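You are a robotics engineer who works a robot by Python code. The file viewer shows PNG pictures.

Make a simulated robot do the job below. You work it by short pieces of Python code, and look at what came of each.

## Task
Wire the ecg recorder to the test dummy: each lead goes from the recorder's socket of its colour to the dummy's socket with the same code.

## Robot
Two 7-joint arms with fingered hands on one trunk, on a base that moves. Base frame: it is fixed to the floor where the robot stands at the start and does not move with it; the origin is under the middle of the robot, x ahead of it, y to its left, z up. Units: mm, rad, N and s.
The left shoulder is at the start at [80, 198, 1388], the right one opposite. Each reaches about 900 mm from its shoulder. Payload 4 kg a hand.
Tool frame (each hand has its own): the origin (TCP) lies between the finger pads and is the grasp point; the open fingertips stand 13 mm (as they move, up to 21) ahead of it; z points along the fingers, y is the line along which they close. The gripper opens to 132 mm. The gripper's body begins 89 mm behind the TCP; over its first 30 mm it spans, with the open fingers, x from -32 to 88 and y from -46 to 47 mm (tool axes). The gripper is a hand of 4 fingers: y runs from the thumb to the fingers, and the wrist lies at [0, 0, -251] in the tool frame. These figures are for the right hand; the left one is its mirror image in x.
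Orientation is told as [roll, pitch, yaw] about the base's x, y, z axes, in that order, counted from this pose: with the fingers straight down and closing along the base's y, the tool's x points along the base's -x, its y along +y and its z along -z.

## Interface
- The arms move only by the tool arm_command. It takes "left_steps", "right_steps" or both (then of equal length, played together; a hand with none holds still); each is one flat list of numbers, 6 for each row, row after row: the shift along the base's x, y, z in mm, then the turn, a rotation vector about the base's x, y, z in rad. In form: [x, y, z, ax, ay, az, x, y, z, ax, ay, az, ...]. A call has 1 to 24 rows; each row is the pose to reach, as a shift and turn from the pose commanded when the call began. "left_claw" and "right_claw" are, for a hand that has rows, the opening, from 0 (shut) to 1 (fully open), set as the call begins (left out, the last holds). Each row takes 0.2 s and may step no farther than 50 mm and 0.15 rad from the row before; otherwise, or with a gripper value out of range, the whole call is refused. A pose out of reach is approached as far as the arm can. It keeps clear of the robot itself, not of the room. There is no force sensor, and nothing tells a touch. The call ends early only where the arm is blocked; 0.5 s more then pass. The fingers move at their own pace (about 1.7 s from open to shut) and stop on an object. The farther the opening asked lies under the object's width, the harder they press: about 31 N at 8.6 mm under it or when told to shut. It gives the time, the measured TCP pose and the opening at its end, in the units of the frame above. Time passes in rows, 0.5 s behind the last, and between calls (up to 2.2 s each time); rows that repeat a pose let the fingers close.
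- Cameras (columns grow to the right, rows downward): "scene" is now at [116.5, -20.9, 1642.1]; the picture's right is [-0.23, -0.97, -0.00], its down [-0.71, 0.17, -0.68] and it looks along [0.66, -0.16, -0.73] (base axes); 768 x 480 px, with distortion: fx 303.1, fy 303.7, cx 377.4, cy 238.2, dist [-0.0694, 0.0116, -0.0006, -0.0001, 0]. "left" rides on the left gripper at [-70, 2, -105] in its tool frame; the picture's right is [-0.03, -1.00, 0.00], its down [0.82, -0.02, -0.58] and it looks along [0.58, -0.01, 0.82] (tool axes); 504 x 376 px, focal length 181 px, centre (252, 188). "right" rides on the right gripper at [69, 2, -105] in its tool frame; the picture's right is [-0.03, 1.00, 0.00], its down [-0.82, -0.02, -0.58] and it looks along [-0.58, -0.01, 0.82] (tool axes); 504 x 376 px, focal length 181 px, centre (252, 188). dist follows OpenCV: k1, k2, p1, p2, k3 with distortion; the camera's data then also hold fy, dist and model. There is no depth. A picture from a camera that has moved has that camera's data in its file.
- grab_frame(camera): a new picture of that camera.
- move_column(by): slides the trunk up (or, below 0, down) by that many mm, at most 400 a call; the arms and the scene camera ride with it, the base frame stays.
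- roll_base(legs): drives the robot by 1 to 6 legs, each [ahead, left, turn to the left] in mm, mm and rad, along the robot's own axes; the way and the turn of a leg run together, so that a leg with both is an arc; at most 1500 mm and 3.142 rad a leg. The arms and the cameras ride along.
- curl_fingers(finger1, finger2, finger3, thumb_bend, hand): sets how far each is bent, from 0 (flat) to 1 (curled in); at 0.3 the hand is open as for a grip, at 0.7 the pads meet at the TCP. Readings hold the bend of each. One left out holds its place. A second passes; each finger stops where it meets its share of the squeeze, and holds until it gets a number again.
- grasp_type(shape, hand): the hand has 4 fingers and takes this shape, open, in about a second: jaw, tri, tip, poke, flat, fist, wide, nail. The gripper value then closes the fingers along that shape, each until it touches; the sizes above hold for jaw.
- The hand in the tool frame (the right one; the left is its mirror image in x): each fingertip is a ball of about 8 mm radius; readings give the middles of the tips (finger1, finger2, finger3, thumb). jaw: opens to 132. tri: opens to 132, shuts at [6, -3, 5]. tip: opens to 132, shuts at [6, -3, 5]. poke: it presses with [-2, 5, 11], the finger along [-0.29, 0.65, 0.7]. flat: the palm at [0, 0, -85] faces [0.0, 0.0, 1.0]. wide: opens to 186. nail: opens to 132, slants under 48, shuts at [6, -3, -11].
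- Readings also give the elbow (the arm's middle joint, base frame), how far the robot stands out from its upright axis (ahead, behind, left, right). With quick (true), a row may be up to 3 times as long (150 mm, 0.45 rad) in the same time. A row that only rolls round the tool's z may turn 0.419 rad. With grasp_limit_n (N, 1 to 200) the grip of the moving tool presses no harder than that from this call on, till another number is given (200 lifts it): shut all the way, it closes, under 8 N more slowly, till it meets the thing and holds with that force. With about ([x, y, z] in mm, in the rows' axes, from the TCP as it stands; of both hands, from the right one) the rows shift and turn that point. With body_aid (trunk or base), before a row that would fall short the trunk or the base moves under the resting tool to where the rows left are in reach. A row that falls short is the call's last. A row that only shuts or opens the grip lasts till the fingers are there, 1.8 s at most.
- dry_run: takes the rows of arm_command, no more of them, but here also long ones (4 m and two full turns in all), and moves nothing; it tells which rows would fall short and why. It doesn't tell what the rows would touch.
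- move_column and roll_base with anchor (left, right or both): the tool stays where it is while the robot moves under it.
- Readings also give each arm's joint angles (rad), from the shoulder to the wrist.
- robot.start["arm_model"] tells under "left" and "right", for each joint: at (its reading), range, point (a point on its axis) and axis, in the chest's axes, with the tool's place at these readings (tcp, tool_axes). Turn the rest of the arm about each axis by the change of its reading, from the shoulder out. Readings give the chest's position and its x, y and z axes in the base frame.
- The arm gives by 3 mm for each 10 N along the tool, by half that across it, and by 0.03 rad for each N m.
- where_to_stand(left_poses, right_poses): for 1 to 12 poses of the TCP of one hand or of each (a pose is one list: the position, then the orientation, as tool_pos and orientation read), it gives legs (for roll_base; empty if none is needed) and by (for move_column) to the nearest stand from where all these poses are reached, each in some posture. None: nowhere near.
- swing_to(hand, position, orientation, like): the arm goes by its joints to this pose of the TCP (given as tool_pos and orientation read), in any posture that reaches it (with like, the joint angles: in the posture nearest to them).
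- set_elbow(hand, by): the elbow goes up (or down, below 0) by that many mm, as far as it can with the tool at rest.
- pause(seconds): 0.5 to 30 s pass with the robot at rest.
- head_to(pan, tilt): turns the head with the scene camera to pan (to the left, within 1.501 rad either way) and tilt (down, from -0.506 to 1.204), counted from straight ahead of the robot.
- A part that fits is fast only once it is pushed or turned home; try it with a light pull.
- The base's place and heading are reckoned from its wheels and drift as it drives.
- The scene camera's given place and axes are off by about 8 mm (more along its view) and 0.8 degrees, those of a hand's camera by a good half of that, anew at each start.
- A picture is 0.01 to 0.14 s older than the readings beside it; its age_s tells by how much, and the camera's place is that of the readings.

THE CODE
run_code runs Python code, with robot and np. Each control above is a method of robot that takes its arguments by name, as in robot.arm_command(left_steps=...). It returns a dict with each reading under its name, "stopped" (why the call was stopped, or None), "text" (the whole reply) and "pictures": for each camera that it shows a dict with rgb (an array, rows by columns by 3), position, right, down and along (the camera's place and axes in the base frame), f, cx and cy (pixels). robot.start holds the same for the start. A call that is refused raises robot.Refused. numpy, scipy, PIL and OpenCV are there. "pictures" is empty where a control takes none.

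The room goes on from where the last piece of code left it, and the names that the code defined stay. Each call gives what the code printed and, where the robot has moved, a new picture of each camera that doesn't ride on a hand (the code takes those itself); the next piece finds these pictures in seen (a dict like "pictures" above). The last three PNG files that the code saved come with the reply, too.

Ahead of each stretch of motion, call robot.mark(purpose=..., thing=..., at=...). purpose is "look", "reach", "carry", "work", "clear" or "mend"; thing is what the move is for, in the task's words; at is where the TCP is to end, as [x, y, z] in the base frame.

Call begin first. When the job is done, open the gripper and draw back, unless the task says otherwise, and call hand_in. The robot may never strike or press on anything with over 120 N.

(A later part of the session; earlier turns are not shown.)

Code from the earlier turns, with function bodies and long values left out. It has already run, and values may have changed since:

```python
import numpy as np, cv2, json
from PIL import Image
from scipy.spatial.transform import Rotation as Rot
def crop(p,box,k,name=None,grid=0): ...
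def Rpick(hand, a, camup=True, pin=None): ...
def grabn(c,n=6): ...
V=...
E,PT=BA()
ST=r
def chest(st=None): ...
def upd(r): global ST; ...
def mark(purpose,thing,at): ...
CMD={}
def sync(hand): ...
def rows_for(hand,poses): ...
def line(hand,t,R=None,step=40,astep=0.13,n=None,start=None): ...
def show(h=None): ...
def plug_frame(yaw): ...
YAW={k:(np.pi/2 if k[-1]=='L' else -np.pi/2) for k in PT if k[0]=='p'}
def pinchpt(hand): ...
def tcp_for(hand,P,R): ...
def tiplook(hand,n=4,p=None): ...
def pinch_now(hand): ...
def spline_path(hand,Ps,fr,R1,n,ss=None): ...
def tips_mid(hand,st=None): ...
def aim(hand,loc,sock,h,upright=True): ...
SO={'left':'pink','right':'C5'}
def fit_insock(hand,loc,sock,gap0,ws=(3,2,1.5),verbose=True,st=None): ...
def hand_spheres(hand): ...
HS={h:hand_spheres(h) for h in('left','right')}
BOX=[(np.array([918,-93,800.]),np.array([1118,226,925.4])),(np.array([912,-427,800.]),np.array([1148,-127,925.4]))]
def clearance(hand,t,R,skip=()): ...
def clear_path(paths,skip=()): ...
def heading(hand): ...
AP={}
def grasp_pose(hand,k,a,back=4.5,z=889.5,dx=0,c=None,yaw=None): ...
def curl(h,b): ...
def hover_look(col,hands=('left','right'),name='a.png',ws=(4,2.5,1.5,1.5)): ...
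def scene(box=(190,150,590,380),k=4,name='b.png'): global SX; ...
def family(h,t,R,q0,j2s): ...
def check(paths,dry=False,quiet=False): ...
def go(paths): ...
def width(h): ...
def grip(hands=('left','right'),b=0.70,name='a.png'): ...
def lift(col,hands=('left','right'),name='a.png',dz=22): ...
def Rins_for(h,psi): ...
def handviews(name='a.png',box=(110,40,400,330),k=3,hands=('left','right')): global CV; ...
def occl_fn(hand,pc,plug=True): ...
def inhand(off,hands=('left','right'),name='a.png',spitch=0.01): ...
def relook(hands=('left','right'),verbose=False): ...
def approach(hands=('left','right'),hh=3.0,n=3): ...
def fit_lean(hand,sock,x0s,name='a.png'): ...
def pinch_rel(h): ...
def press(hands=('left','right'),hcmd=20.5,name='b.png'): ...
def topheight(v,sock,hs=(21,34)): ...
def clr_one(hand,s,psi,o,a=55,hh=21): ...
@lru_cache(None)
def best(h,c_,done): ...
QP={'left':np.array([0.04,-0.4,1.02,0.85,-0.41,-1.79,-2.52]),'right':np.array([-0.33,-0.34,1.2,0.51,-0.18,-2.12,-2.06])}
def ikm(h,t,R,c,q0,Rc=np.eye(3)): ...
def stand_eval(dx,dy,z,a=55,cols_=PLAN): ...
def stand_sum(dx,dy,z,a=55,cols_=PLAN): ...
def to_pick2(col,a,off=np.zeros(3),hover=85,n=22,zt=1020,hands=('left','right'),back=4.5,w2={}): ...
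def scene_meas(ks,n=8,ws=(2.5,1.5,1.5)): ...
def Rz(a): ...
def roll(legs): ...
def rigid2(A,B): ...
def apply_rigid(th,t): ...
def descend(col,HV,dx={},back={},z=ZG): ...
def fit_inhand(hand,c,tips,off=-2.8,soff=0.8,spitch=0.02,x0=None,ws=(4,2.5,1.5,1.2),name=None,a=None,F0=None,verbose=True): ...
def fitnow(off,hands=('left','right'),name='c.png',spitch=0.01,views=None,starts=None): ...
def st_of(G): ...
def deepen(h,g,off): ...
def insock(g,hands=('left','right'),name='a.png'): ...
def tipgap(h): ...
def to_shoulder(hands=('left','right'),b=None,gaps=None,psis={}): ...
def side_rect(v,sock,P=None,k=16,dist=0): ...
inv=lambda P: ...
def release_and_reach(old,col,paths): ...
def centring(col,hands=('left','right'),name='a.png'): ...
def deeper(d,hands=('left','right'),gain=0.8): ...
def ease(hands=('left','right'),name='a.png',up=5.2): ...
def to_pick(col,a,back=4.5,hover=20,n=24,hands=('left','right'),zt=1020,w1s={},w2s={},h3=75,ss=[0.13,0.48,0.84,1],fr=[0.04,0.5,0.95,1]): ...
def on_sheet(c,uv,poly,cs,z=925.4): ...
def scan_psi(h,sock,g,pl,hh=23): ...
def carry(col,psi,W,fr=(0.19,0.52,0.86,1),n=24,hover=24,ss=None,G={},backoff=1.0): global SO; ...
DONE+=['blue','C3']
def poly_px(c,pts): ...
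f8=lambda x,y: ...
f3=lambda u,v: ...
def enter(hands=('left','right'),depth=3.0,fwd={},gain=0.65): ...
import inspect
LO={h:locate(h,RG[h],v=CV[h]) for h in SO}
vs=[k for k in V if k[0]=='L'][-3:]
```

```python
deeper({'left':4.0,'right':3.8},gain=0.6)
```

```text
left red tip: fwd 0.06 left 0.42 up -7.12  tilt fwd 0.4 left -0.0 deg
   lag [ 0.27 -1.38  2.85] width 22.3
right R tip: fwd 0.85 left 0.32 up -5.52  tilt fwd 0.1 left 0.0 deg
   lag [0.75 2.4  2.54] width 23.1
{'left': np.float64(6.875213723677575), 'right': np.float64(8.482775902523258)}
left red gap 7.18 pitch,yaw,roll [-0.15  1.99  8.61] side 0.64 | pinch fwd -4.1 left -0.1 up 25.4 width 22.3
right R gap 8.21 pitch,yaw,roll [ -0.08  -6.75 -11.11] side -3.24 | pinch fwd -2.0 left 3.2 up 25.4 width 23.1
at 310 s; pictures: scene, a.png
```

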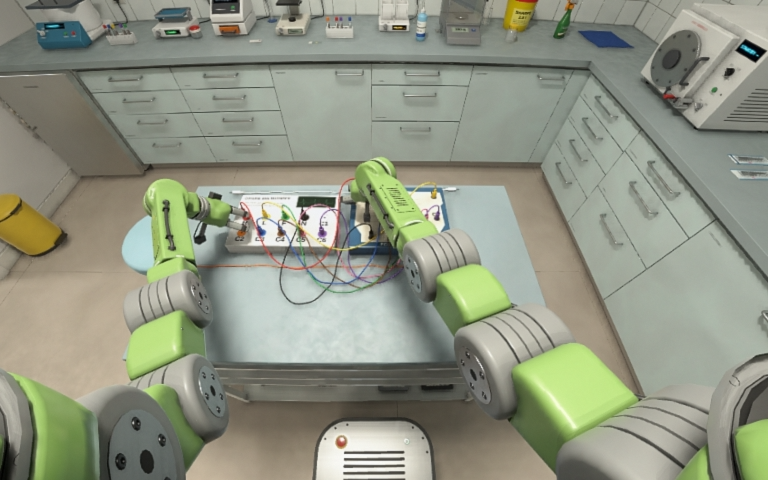

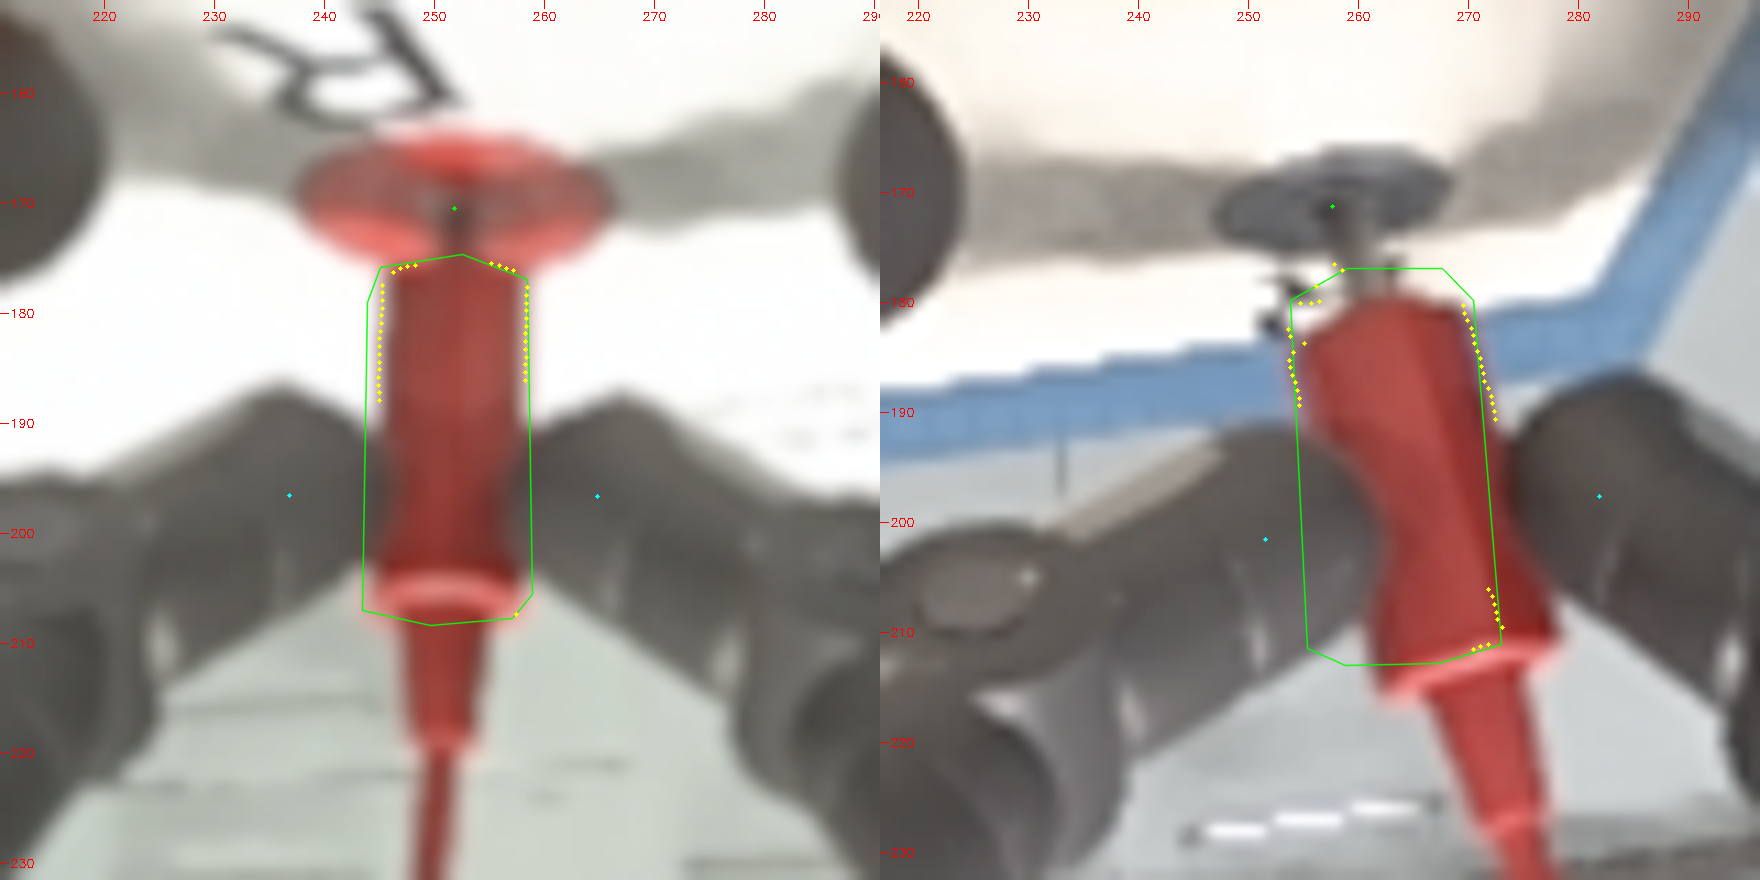

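```python
vs=[k for k in V if k[0]=='R'][-2:]; print(vs,tips_mid('right'),ST['right_bend'])
Image.fromarray(np.hstack([side_rect(v,'R',k=16) for v in vs]+[side_rect(LO['left']['v'],'red',k=16)])).save('b.png')
o=fit_lean('right','R',[[10.5,p_,-0.11,-0.2] for p_ in(-0.1,0,0.1)],name='a.png')
```

```text
['R148', 'R150'] [[-18.6  15.6   9.8]
 [-17.9  -7.    5.2]] [0.62, 0.63, 0.7, 0.44]
9.525316341468542 [-5.67 -0.35  4.8 ] centre fwd 2.2 left -0.1 up 21.2 cost 8.9 n 20
10.615763988465625 [  0.02   2.62 -18.22] centre fwd -0.0 left 1.1 up 22.4 cost 21.4 n 33
11.002734476628127 [ 5.73 -1.15  4.37] centre fwd -2.3 left -0.5 up 22.7 cost 44.6 n 46
at 310 s; pictures: b.png, a.png
```

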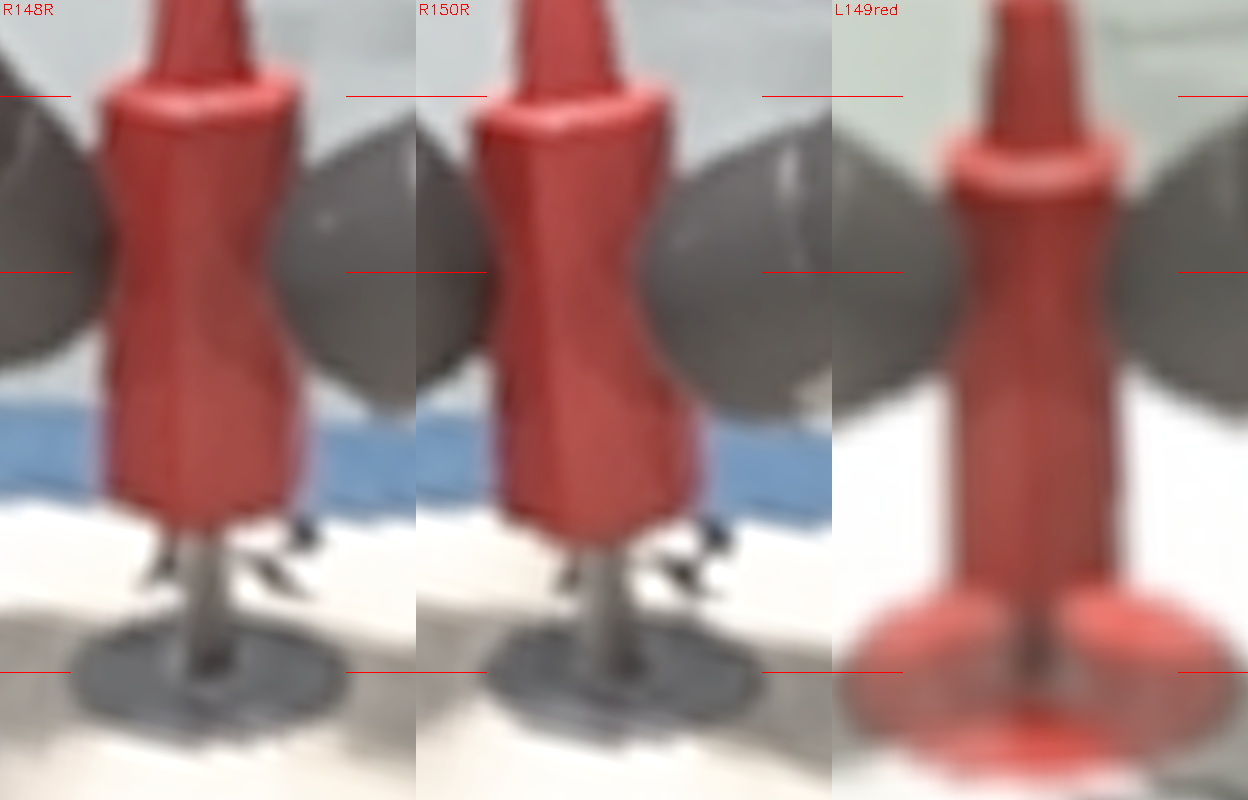

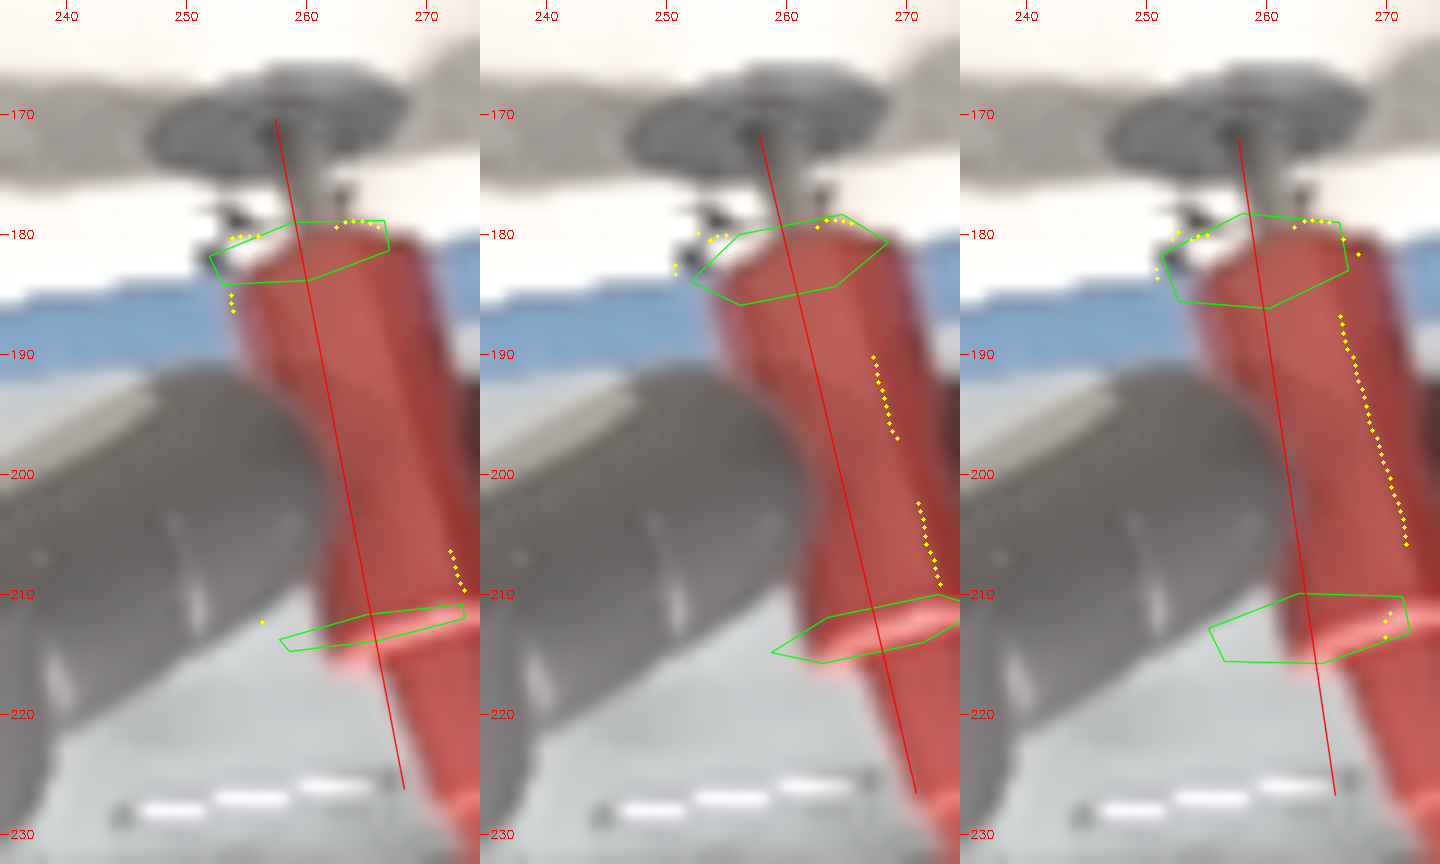

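```python
h='right'; fw=heading(h); lf=np.cross([0,0,1.],fw)
mark('work','plug of the red lead',CMD[h][0]-2.2*lf)
go({h:line(h,CMD[h][0]-2.2*lf-0.7*fw,n=2)}); relook((h,))
aim(h,LO[h],SO[h],3); print('lag',LO[h]['t']-CMD[h][0],tips_mid(h).tolist(),width(h))
vs=[k for k in V if k[0]=='R'][-3:]
Image.fromarray(np.hstack([side_rect(v,'R',k=16) for v in vs])).save('b.png')
```

```text
right R tip: fwd 0.61 left -1.08 up -6.34  tilt fwd 0.2 left 0.1 deg
lag [0.94 3.22 1.68] [[-17.9, 17.2, 10.3], [-18.3, -6.4, 4.3]] 24.354055103822034
at 311 s; pictures: scene, b.png
```

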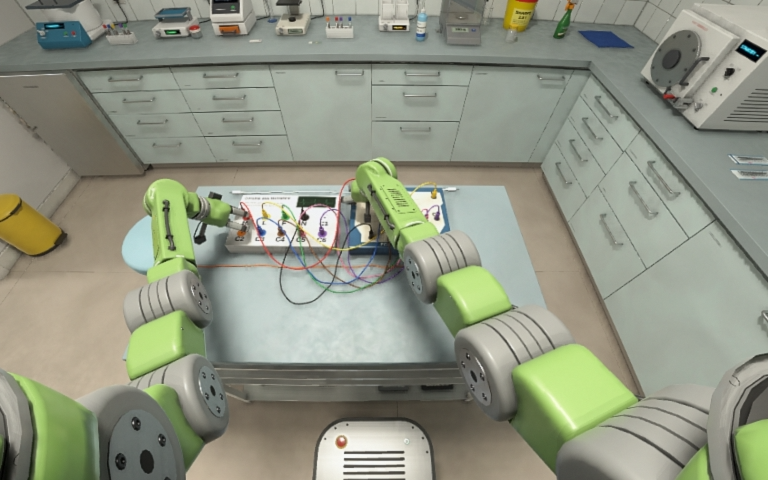

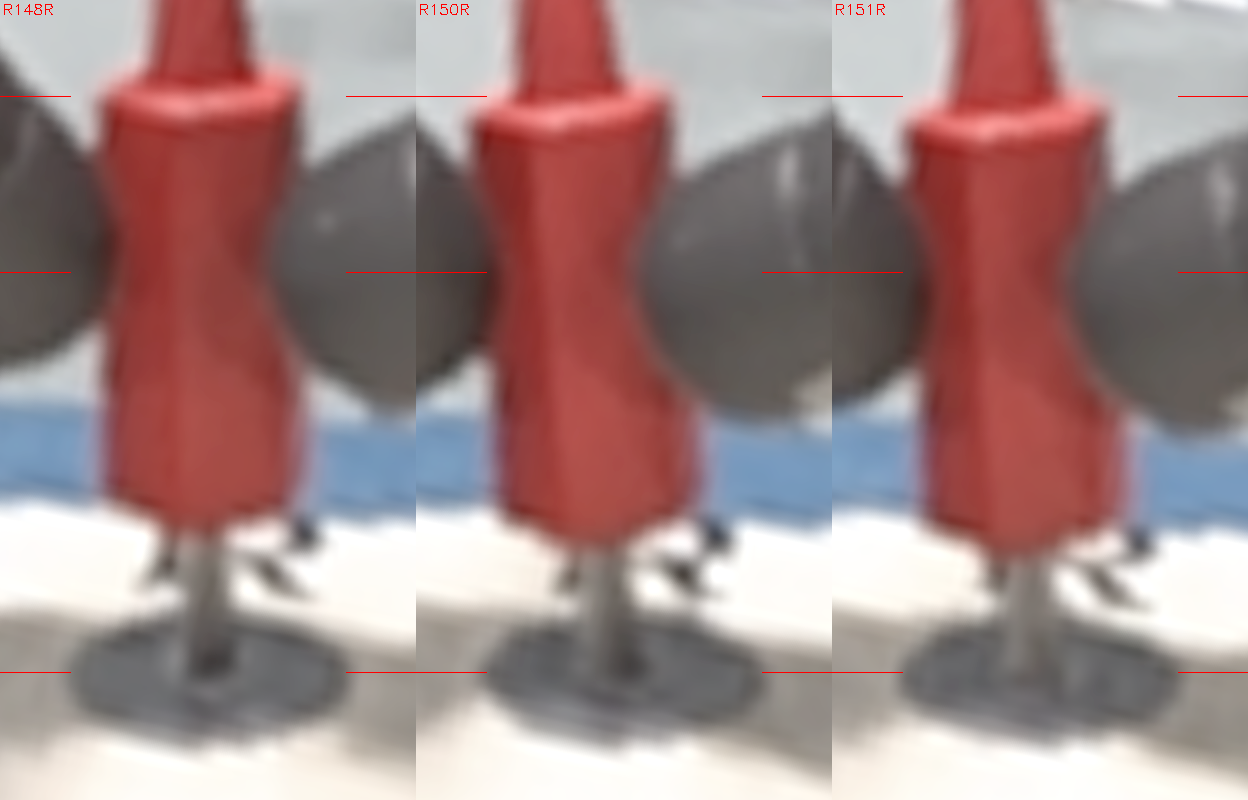

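```python
a_=line(h,CMD[h][0]-1.5*lf+[0,0,-0.3],n=1); go({h:a_+line(h,CMD[h][0]-1.8*lf+[0,0,-2.2],n=2,start=a_[-1])}); relook((h,))
aim(h,LO[h],SO[h],3); print('lag',LO[h]['t']-CMD[h][0],tips_mid(h).tolist(),width(h))
vs=[k for k in V if k[0]=='R'][-3:]
Image.fromarray(np.hstack([side_rect(v,'R',k=16) for v in vs])).save('b.png')
```

```text
right R tip: fwd 0.12 left -2.88 up -7.17  tilt fwd 0.2 left 0.2 deg
lag [0.5  3.06 3.06] [[-17.9, 17.2, 10.3], [-18.3, -6.4, 4.3]] 24.354055103822034
at 312 s; pictures: scene, b.png
```

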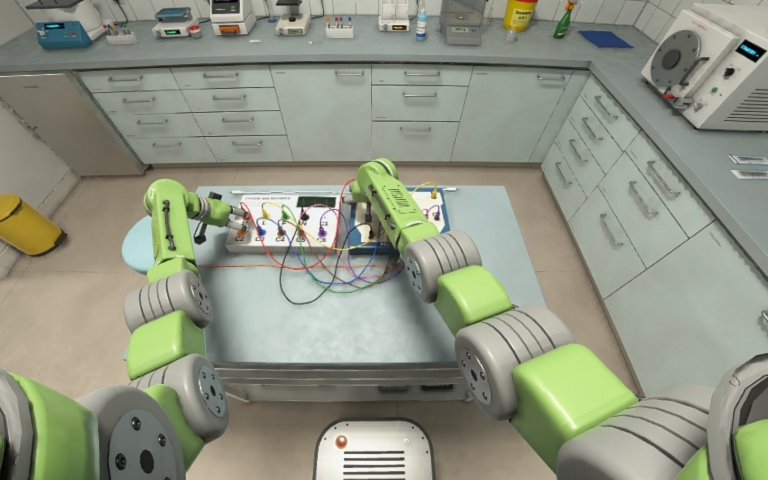

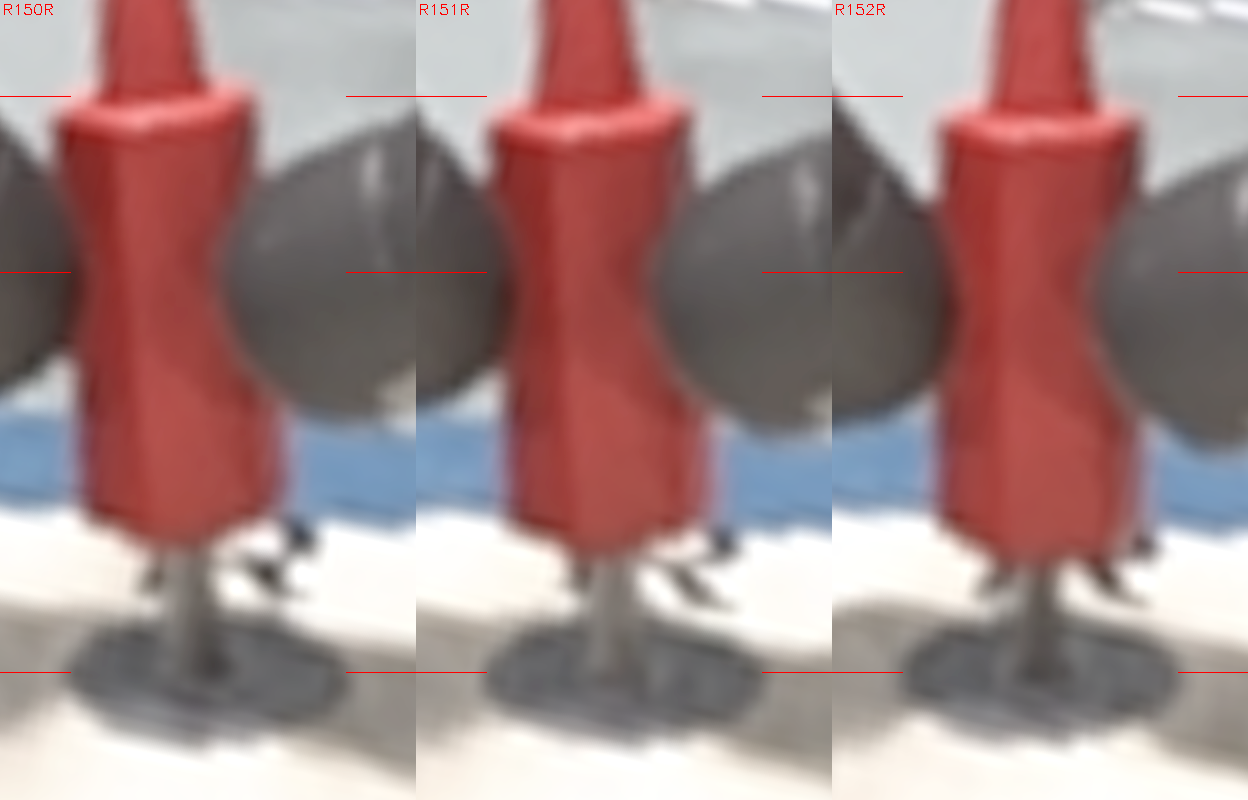

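```python
to_shoulder(b=33,gaps={'left':7.2,'right':9.3},psis={'left':-24,'right':4})
Image.fromarray(np.hstack([side_rect(LO[h]['v'],SO[h],k=16) for h in SO])).save('b.png')
```

```text
left pinch [ 0.56  0.65 40.44]
right pinch [-0.39 -0.36 41.17]
left red gap 6.80 pitch,yaw,roll [-0.35  0.81  6.18] side 0.20 | pinch fwd 0.7 left 0.7 up 40.8 width 37.7
right R gap 6.65 pitch,yaw,roll [ 0.23  3.09 12.37] side -0.48 | pinch fwd -0.1 left -0.0 up 42.1 width 36.1
at 315 s; pictures: scene, a.png, b.png
```

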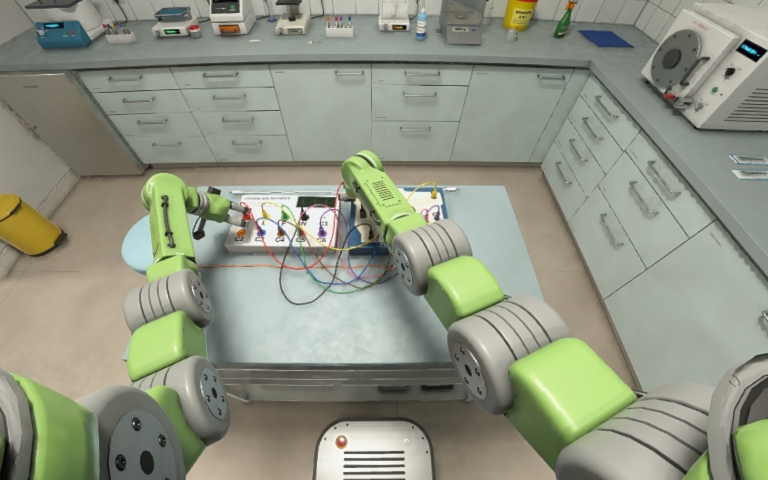

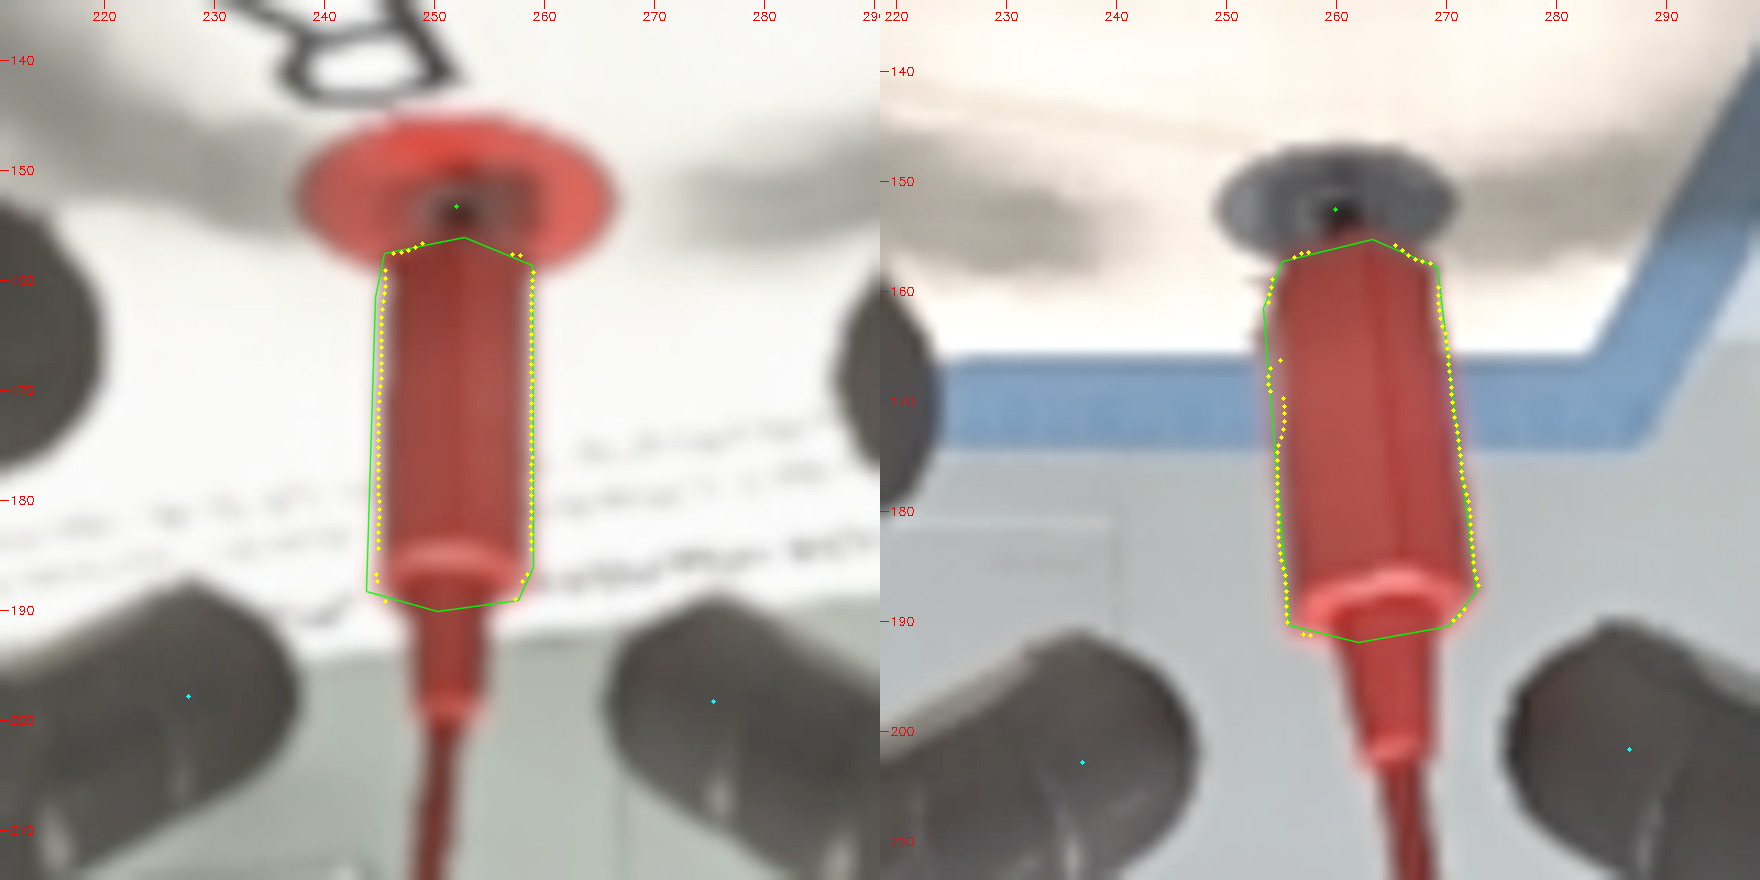

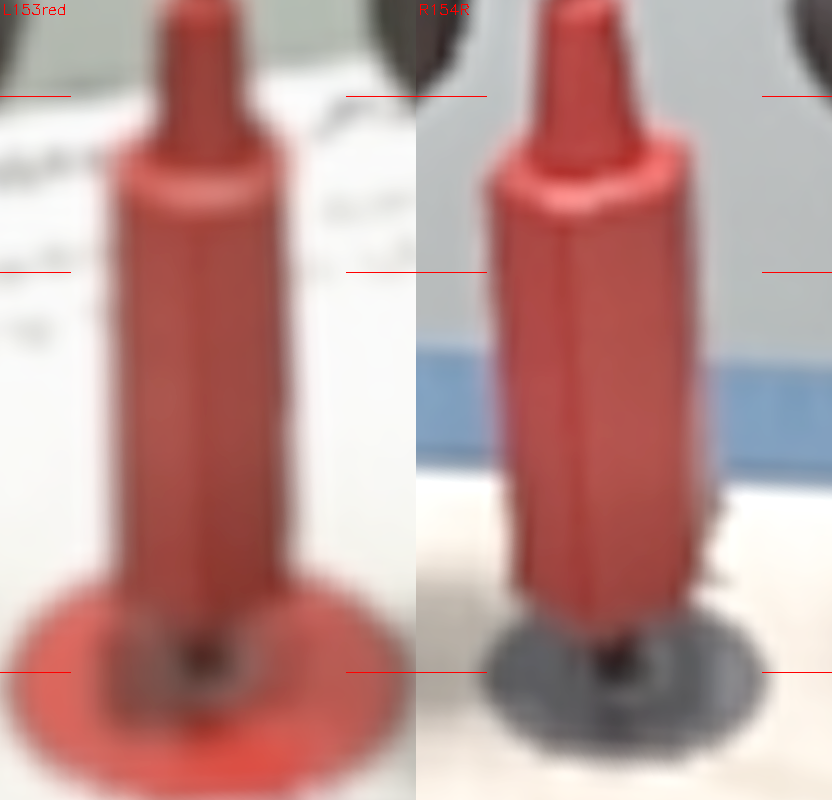

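```python
press()
ease()
```

```text
[18.2, 19.0]
left pinch [ 0.02  0.71 29.92] lag 10.8
right pinch [ 0.97  0.5  30.31] lag 9.7
left red gap -0.15 pitch,yaw,roll [-0.19  0.51 13.51] side 0.37 | pinch fwd -0.2 left 0.7 up 30.5 width 18.2
right R gap -0.95 pitch,yaw,roll [18.27 -1.14 -0.4 ] side -0.53 | pinch fwd 0.2 left 1.0 up 30.7 width 18.9
pressed [25.3, 25.2]
right 3 step 5 0.000 ik 3.4 min [-0.38  1.18 -0.22  0.24 -0.03 -0.89 -0.91] max [-0.38  1.24 -0.21  0.33 -0.   -0.84 -0.91] end [-0.38  1.24 -0.22  0.24 -0.03 -0.84 -0.91] | trunk margin 75 row 1
Traceback (most recent call last):
  File "code188", line 2, in <module>
    ease()
    ~~~~^^
  File "code134", line 4, in ease
    paths={h:line(h,CMD[h][0]+[0,0,(LO[h]['t']-CMD[h][0])[2]+up],n=3) for h in hands}; go(paths); relook(hands)
                                                                                       ~~^^^^^^^
  File "code54", line 18, in go
    assert check(paths,quiet=True),'check failed'
           ~~~~~^^^^^^^^^^^^^^^^^^
AssertionError: check failed
at 320 s; pictures: scene, b.png
```

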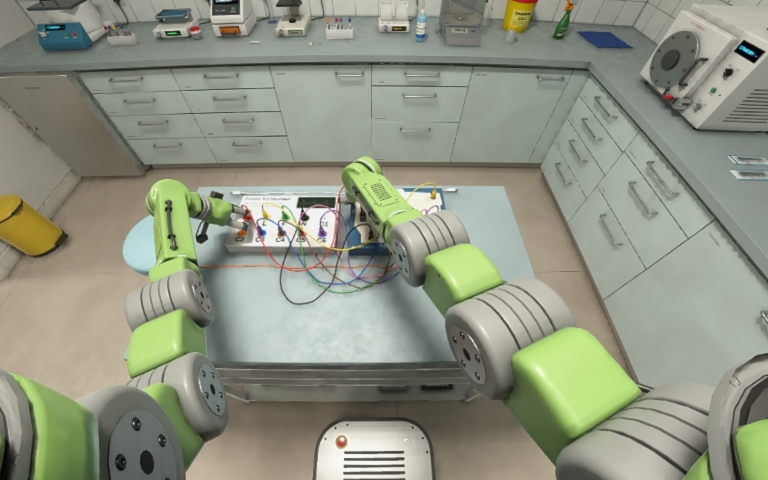

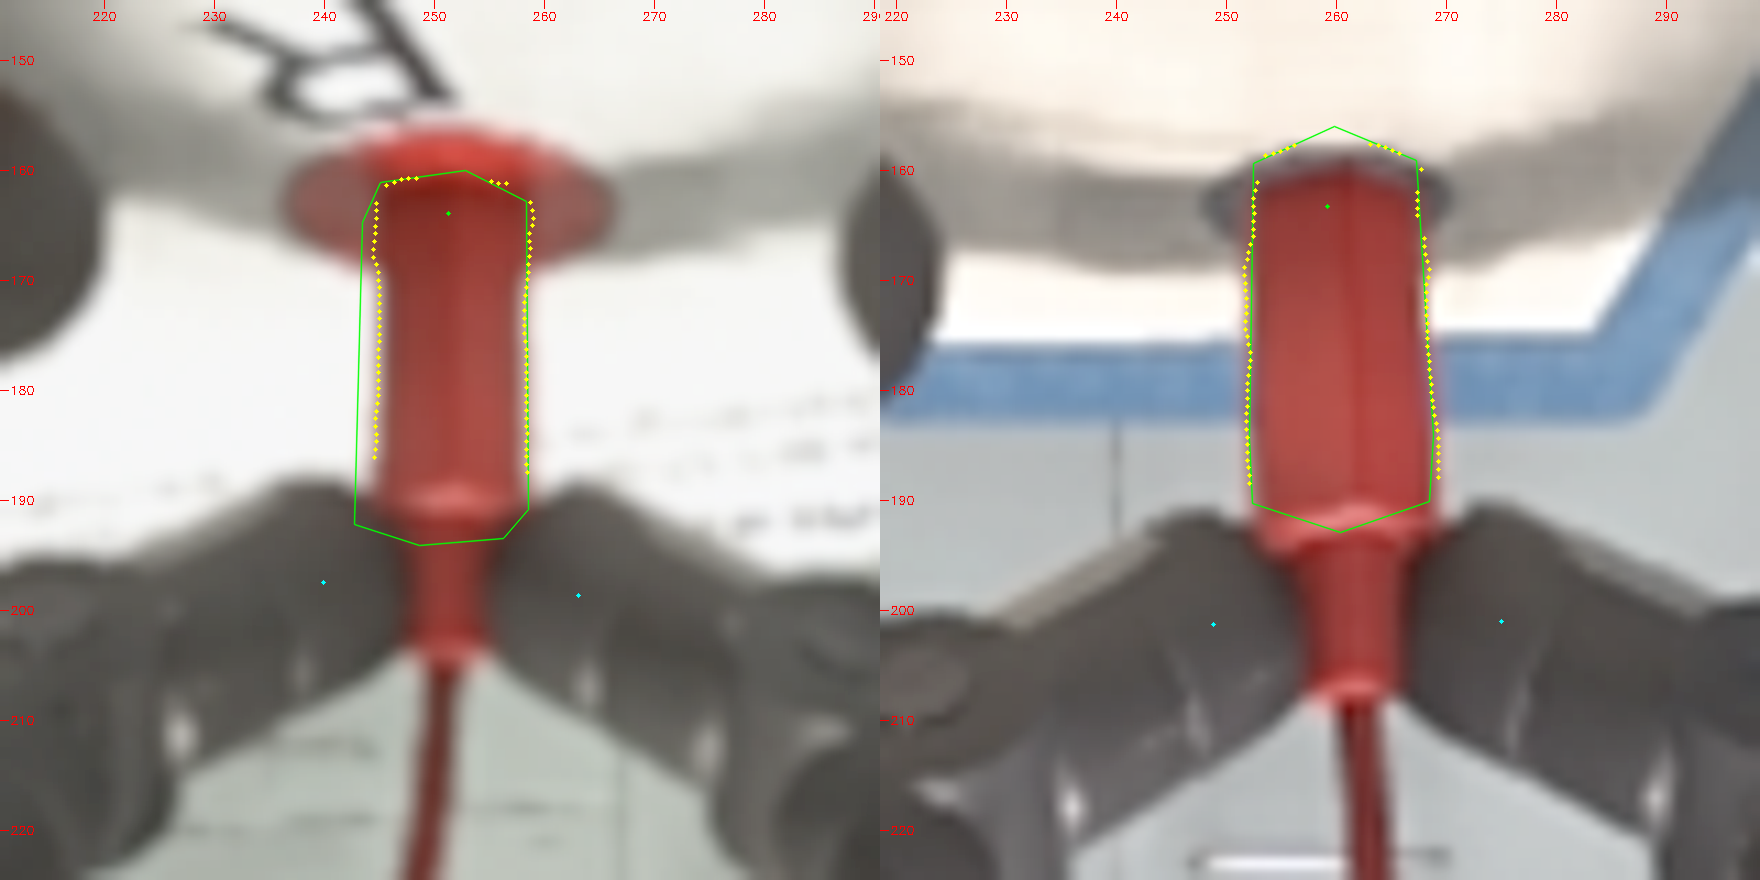

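```python
print(chest()[0],ST['right_joint angles'],ST['left_joint angles'])
hands=('left','right'); pv={h:LO[h]['v'] for h in hands}
paths={h:line(h,CMD[h][0]+[0,0,(LO[h]['t']-CMD[h][0])[2]+5.2],n=3) for h in hands}
txt=robot.dry_run(**{h+'_steps':rows_for(h,p) for h,p in paths.items()})['text'].split('\n')[0]; print(txt)
def go_raw(paths):
    n=max(len(p) for p in paths.values()); paths={h:list(p)+[p[-1]]*(n-len(p)) for h,p in paths.items()}
    for i in range(0,n,24):
        r=upd(robot.arm_command(**{h+'_steps':rows_for(h,p[i:i+24]) for h,p in paths.items()}))
        for h,p in paths.items(): CMD[h]=p[i:i+24][-1]
        if r.get('stopped') or 'short' in r['text']:
            print(r['text'])
            for h in paths: sync(h)
            raise RuntimeError('stopped')
    return r
if 'every row' in txt:
    go_raw(paths); relook(hands)
    print('pulled',[topheight(LO[h]['v'],SO[h]) for h in hands],[pinch_rel(h)[1] for h in hands])
    Image.fromarray(np.hstack([side_rect(v,SO[h],k=14) for h in hands for v in (pv[h],LO[h]['v'])])).save('a.png')
    DONE+=['red','R']
    print(chest()[0]); show()
```

```text
[ 316.14 -197.03 1403.9 ] [-0.384, 1.07, -0.047, 0.305, -0.01, -0.894, -0.897] [0.485, 0.494, 0.578, 0.461, 0.883, -1.391, -2.182]
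every row is in reach
pulled [25.1, 25.2] [array([-0.44,  0.13, 36.33]), array([-1.  , -0.94, 35.96])]
[ 320.96 -195.22 1403.4 ]
left t [1010.99  196.32  957.5 ] err [0.87 0.47 2.28] [-1.95 -0.27  2.2 ] q [0.482, 0.464, 0.628, 0.475, 0.885, -1.44, -2.138] 
   w 40.3 [0.62, 0.7, 0.7, 0.99] [[-17.9, 27.1, -11.5], [18.0, 9.1, 5.3], [18.2, -9.1, 4.9], [-17.9, -28.1, -10.4]]
right t [1089.83 -165.71  956.3 ] err [0.43 0.89 0.73] [-1.53 -2.15 -3.9 ] q [-0.38, 0.969, 0.033, 0.428, 0.061, -1.031, -0.899] 
   w 41.4 [0.62, 0.69, 0.69, 0.4] [[17.7, 28.1, -10.0], [-18.4, 10.0, 5.9], [-18.2, -9.8, 6.4], [18.2, -28.4, -11.5]]
at 322 s; pictures: scene, a.png
```

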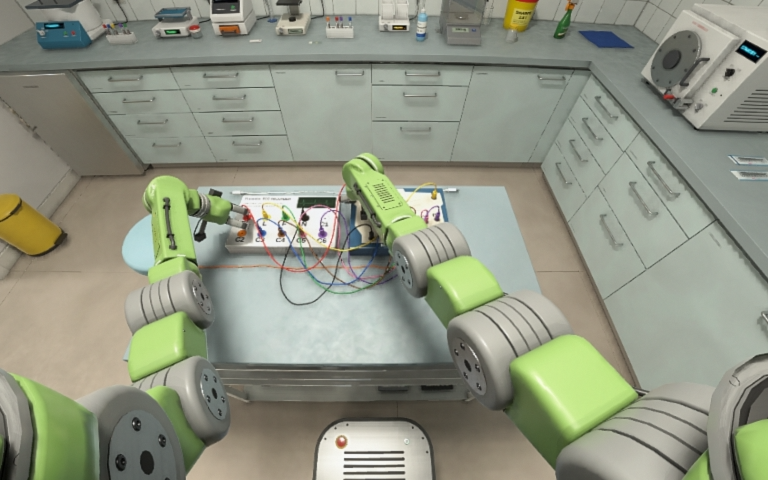

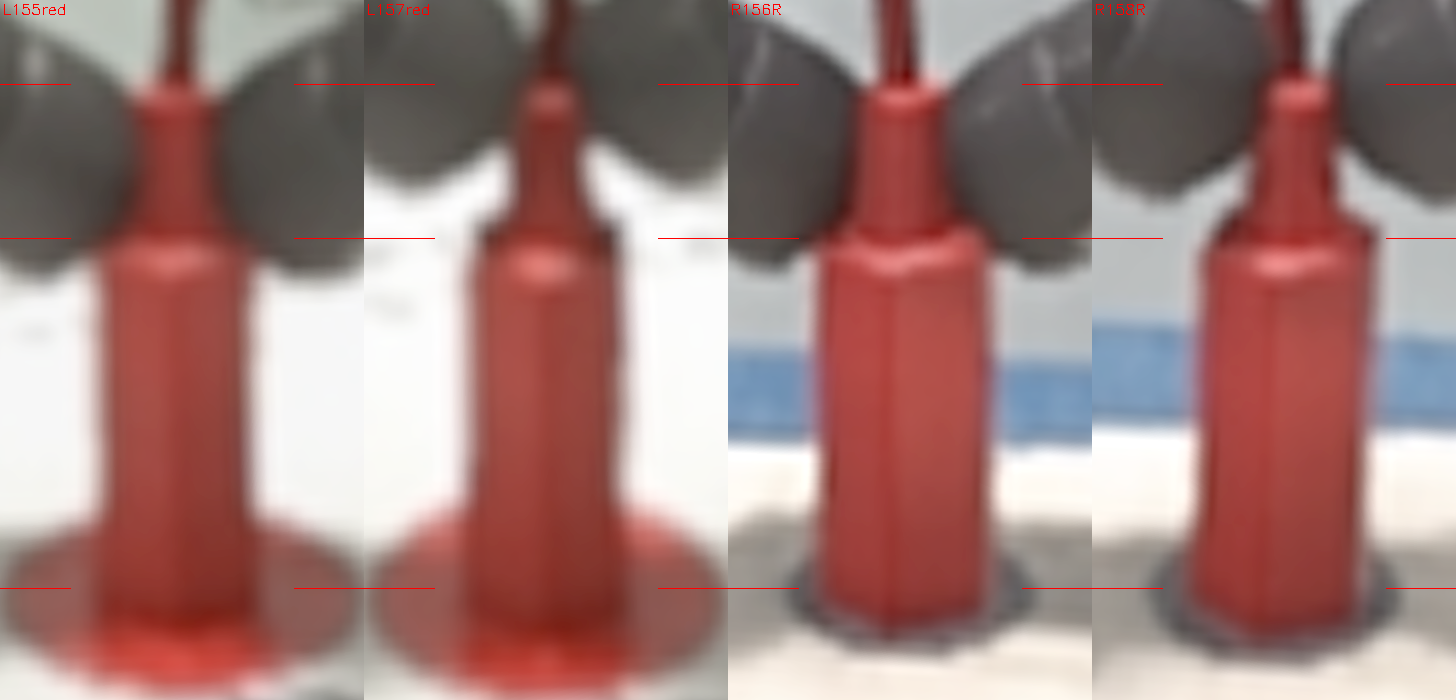

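```python
print(HS['right'].round(0).tolist()); print(BOX)
p,out=scene_meas(['p_orangeL','p_orangeR']); print(PT['p_orangeL'],PT['p_orangeR'],np.degrees(YAW['p_orangeL']),np.degrees(YAW['p_orangeR']))
a=np.radians(57)
for dy in (0,5,10,15,20,25,30):
    s='dyaw %d'%dy
    for h,sg in (('left',-1),('right',1)):
        k='p_orange'+h[0].upper()
        for dx in ((0,) if h=='left' else (0,-10,-20,-30)):
            P,R=grasp_pose(h,k,a,5,889,dx,None,YAW[k]+sg*np.radians(dy)); t=tcp_for(h,P,R); c=clearance(h,t,R); q,e_,m=ikm(h,t,R,chest()[0],QP[h],chest()[1])
            s+=' | %s dx%d box %.0f pl %.0f e%.0f m%.0f J7 %.2f'%(h[0],dx,c['box'],c['plugs'],e_,m,q[6])
    print(s)
```

```text
[[-18.0, 18.0, 5.0, 8.0], [-18.0, 23.0, -0.0, 8.0], [-18.0, 28.0, -6.0, 9.0], [-18.0, 34.0, -11.0, 9.0], [-18.0, 34.0, -11.0, 9.0], [-18.0, 37.0, -22.0, 10.0], [-18.0, 41.0, -32.0, 10.0], [-18.0, 44.0, -43.0, 10.0], [-18.0, 44.0, -43.0, 10.0], [-18.0, 39.0, -58.0, 11.0], [-18.0, 35.0, -73.0, 12.0], [-18.0, 30.0, -88.0, 12.0], [-18.0, -18.0, 5.0, 8.0], [-18.0, -23.0, -0.0, 8.0], [-18.0, -28.0, -6.0, 9.0], [-18.0, -34.0, -11.0, 9.0], [-18.0, -34.0, -11.0, 9.0], [-18.0, -37.0, -22.0, 10.0], [-18.0, -41.0, -32.0, 10.0], [-18.0, -44.0, -43.0, 10.0], [-18.0, -44.0, -43.0, 10.0], [-18.0, -39.0, -58.0, 11.0], [-18.0, -35.0, -73.0, 12.0], [-18.0, -30.0, -88.0, 12.0], [18.0, 28.0, -10.0, 8.0], [18.0, 34.0, -14.0, 8.0], [18.0, 40.0, -17.0, 9.0], [18.0, 47.0, -20.0, 9.0], [18.0, 47.0, -20.0, 9.0], [18.0, 51.0, -31.0, 10.0], [18.0, 54.0, -41.0, 10.0], [18.0, 58.0, -52.0, 11.0], [18.0, 58.0, -52.0, 11.0], [18.0, 49.0, -65.0, 11.0], [18.0, 41.0, -77.0, 12.0], [18.0, 32.0, -90.0, 12.0], [18.0, -28.0, -11.0, 8.0], [18.0, -33.0, -16.0, 8.0], [18.0, -37.0, -22.0, 9.0], [18.0, -42.0, -28.0, 9.0], [18.0, -42.0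, -28.0, 9.0], [18.0, -48.0, -37.0, 10.0], [18.0, -55.0, -46.0, 11.0], [18.0, -61.0, -55.0, 12.0], [18.0, -61.0, -55.0, 12.0], [18.0, -51.0, -67.0, 12.0], [18.0, -42.0, -78.0, 12.0], [18.0, -32.0, -90.0, 12.0], [-15.0, -26.0, -105.0, 21.0], [-15.0, 0.0, -105.0, 21.0], [-15.0, 26.0, -105.0, 21.0], [15.0, -26.0, -105.0, 21.0], [15.0, 0.0, -105.0, 21.0], [15.0, 26.0, -105.0, 21.0], [-15.0, -26.0, -125.0, 21.0], [-15.0, 0.0, -125.0, 21.0], [-15.0, 26.0, -125.0, 21.0], [15.0, -26.0, -125.0, 21.0], [15.0, 0.0, -125.0, 21.0], [15.0, 26.0, -125.0, 21.0], [72.0, 2.0, -108.0, 19.0], [50.0, 0.0, -125.0, 12.0], [0.0, 0.0, -160.0, 36.0], [0.0, 0.0, -190.0, 36.0], [0.0, 0.0, -220.0, 36.0], [0.0, 0.0, -251.0, 55.0]]
[(array([918., -93., 800.]), array([1118. ,  226. ,  925.4])), (array([ 912., -427.,  800.]), array([1148. , -127. ,  925.4]))]
[878.52 357.47 885.92] [ 875.58 -385.51  885.92] 90.15083011408488 -89.84916988591512
dyaw 0 | l dx0 box 23 pl 70 e0 m111 J7 -2.63 | r dx0 box -11 pl -1 e0 m66 J7 -1.86 | r dx-10 box -8 pl 6 e0 m65 J7 -1.86 | r dx-20 box 2 pl 15 e0 m64 J7 -1.86 | r dx-30 box 12 pl 24 e0 m63 J7 -1.85
dyaw 5 | l dx0 box 26 pl 83 e0 m97 J7 -2.75 | r dx0 box -10 pl 5 e0 m64 J7 -1.96 | r dx-10 box -4 pl 12 e0 m64 J7 -1.96 | r dx-20 box 6 pl 20 e0 m63 J7 -1.95 | r dx-30 box 15 pl 29 e0 m63 J7 -1.95
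dyaw 10 | l dx0 box 31 pl 97 e0 m86 J7 -2.87 | r dx0 box -9 pl 10 e0 m63 J7 -2.06 | r dx-10 box 1 pl 18 e0 m63 J7 -2.06 | r dx-20 box 11 pl 26 e0 m63 J7 -2.05 | r dx-30 box 17 pl 35 e0 m63 J7 -2.04
dyaw 15 | l dx0 box 36 pl 99 e0 m75 J7 -2.99 | r dx0 box -5 pl 15 e0 m63 J7 -2.16 | r dx-10 box 5 pl 23 e0 m63 J7 -2.15 | r dx-20 box 12 pl 32 e0 m63 J7 -2.15 | r dx-30 box 19 pl 41 e0 m63 J7 -2.14
dyaw 20 | l dx0 box 42 pl 99 e0 m63 J7 -3.00 | r dx0 box 0 pl 19 e0 m63 J7 -2.26 | r dx-10 box 7 pl 28 e0 m64 J7 -2.25 | r dx-20 box 14 pl 37 e0 m64 J7 -2.25 | r dx-30 box 22 pl 46 e0 m64 J7 -2.24
dyaw 25 | l dx0 box 49 pl 99 e1 m57 J7 -3.00 | r dx0 box 2 pl 23 e0 m64 J7 -2.36 | r dx-10 box 9 pl 33 e0 m64 J7 -2.35 | r dx-20 box 17 pl 42 e0 m65 J7 -2.34 | r dx-30 box 25 pl 52 e0 m65 J7 -2.34
dyaw 30 | l dx0 box 57 pl 99 e15 m50 J7 -3.00 | r dx0 box 3 pl 27 e0 m64 J7 -2.46 | r dx-10 box 11 pl 37 e0 m65 J7 -2.45 | r dx-20 box 20 pl 46 e0 m65 J7 -2.44 | r dx-30 box 29 pl 56 e0 m66 J7 -2.43
at 322 s; pictures: none, as the robot has not moved
```

```python
a=np.radians(57)
def nudge_pose(c,yaw,dyaw=28,roll=6,z=890.5,half=19.5,gap=2.3,rear=5):
    e=plug_frame(yaw)[:,0]; n_=np.cross([0,0,1.],e)   # towards the box
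    d=Rz(np.radians(dyaw))@e; s=np.cross([0,0,1.],d); R=Rpick('right',a,pin=d)
    R=Rot.from_rotvec(d*np.radians(roll)).as_matrix()@R
    far=c+n_*(13.6+gap)-e*rear; C=far-s*half; C[2]=z
    return C,R
C,Rn=nudge_pose(PT['p_orangeR'],YAW['p_orangeR']); print(C,Rn[:,1],clearance('right',tcp_for('right',C,Rn),Rn))
paths=to_pick('orange',a,hands=('left',),w1s={'left':(35,35)},w2s={'left':[925,290,1015]},h3=70,fr=[0.05,0.49,0.915,1])
AP['right']=a; P0=pinch_now('right'); w1=P0-heading('right')*22+[0,0,45]
paths['right']=spline_path('right',[w1,[960,-300,1075],C+[-6,-2,95],C+[0,0,22]],[0.06,0.49,0.92,1],Rn,24,ss=[0.13,0.48,0.82,1])
clear_path(paths,skip=('red','R')); print(check(paths,True))
for h in paths: print(h,[ (t+R@pinchpt(h)).round(0).tolist() for t,R in paths[h][::2]])
```

```text
[ 874.27 -389.67  890.5 ] [-0.88 -0.47 -0.1 ] {'table': np.float64(0.370751892816088), 'box': np.float64(6.048901079165262), 'plugs': np.float64(26.43138931092313)}
left {'table': '21@23', 'box': '35@0', 'plugs': '34@0'}
right {'table': '22@23', 'box': '6@23', 'plugs': '31@23'}
hands apart 260
left 24 step 18 0.116 ik 0.0 min [ 0.3   0.29  0.43  0.51 -0.6  -1.95 -2.79] max [ 0.51  0.41  0.87  0.71  0.89 -1.45 -2.07] end [ 0.3   0.37  0.43  0.59 -0.6  -1.45 -2.73] | trunk margin 99 row 20
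right 24 step 29 0.140 ik 0.1 min [-0.46 -0.11  0.14  0.5  -0.44 -2.34 -2.53] max [-0.36  0.88  0.81  1.28  0.37 -1.15 -0.91] end [-0.46 -0.04  0.51  1.11 -0.44 -1.79 -2.52] | trunk margin 63 row 19
every row is in reach
True
left [[1016.0, 192.0, 975.0], [996.0, 202.0, 995.0], [977.0, 218.0, 1003.0], [960.0, 240.0, 1009.0], [943.0, 264.0, 1013.0], [928.0, 285.0, 1015.0], [915.0, 304.0, 1013.0], [900.0, 323.0, 1003.0], [888.0, 340.0, 988.0], [880.0, 351.0, 970.0], [879.0, 353.0, 951.0], [879.0, 353.0, 924.0]]
right [[1102.0, -166.0, 977.0], [1086.0, -167.0, 1005.0], [1063.0, -181.0, 1027.0], [1032.0, -214.0, 1049.0], [998.0, -255.0, 1066.0], [967.0, -293.0, 1075.0], [939.0, -321.0, 1070.0], [910.0, -351.0, 1052.0], [884.0, -376.0, 1025.0], [869.0, -391.0, 995.0], [868.0, -392.0, 966.0], [871.0, -391.0, 931.0]]
at 322 s; pictures: scene
```

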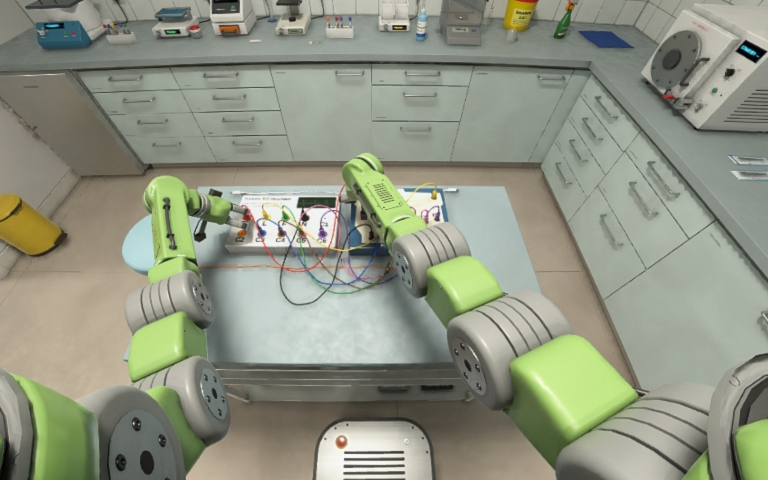

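```python
mark('clear','red lead',paths['left'][2][0]); curl('left',0.65); curl('right',0.64)
mark('reach','plugs of the orange lead',paths['left'][-1][0]); go(paths)
print(tips_mid('right').tolist(),width('right'),width('left'))
HV=hover_look('orange')
Image.fromarray(np.hstack([crop(grabn(h,3),(0,0,504,376),2)[:,:950] for h in ('left','right')])).save('c.png')
scene((130,150,520,360),4)
```

```text
[[-18.3, 17.6, 5.2], [-18.1, -18.3, 6.3]] 35.91740525149333 32.72078849905668
left p_orangeL shift [1.07 1.86 0.  ] yaw 90.1 res 0.21 n 77 bias [-0.62 -0.38  1.05]
right p_orangeR shift [-1.1  -0.47  0.  ] yaw -91.2 res 0.10 n 82 bias [-0.44  0.96 -0.63]
at 330 s; pictures: scene, a.png, c.png, b.png
```

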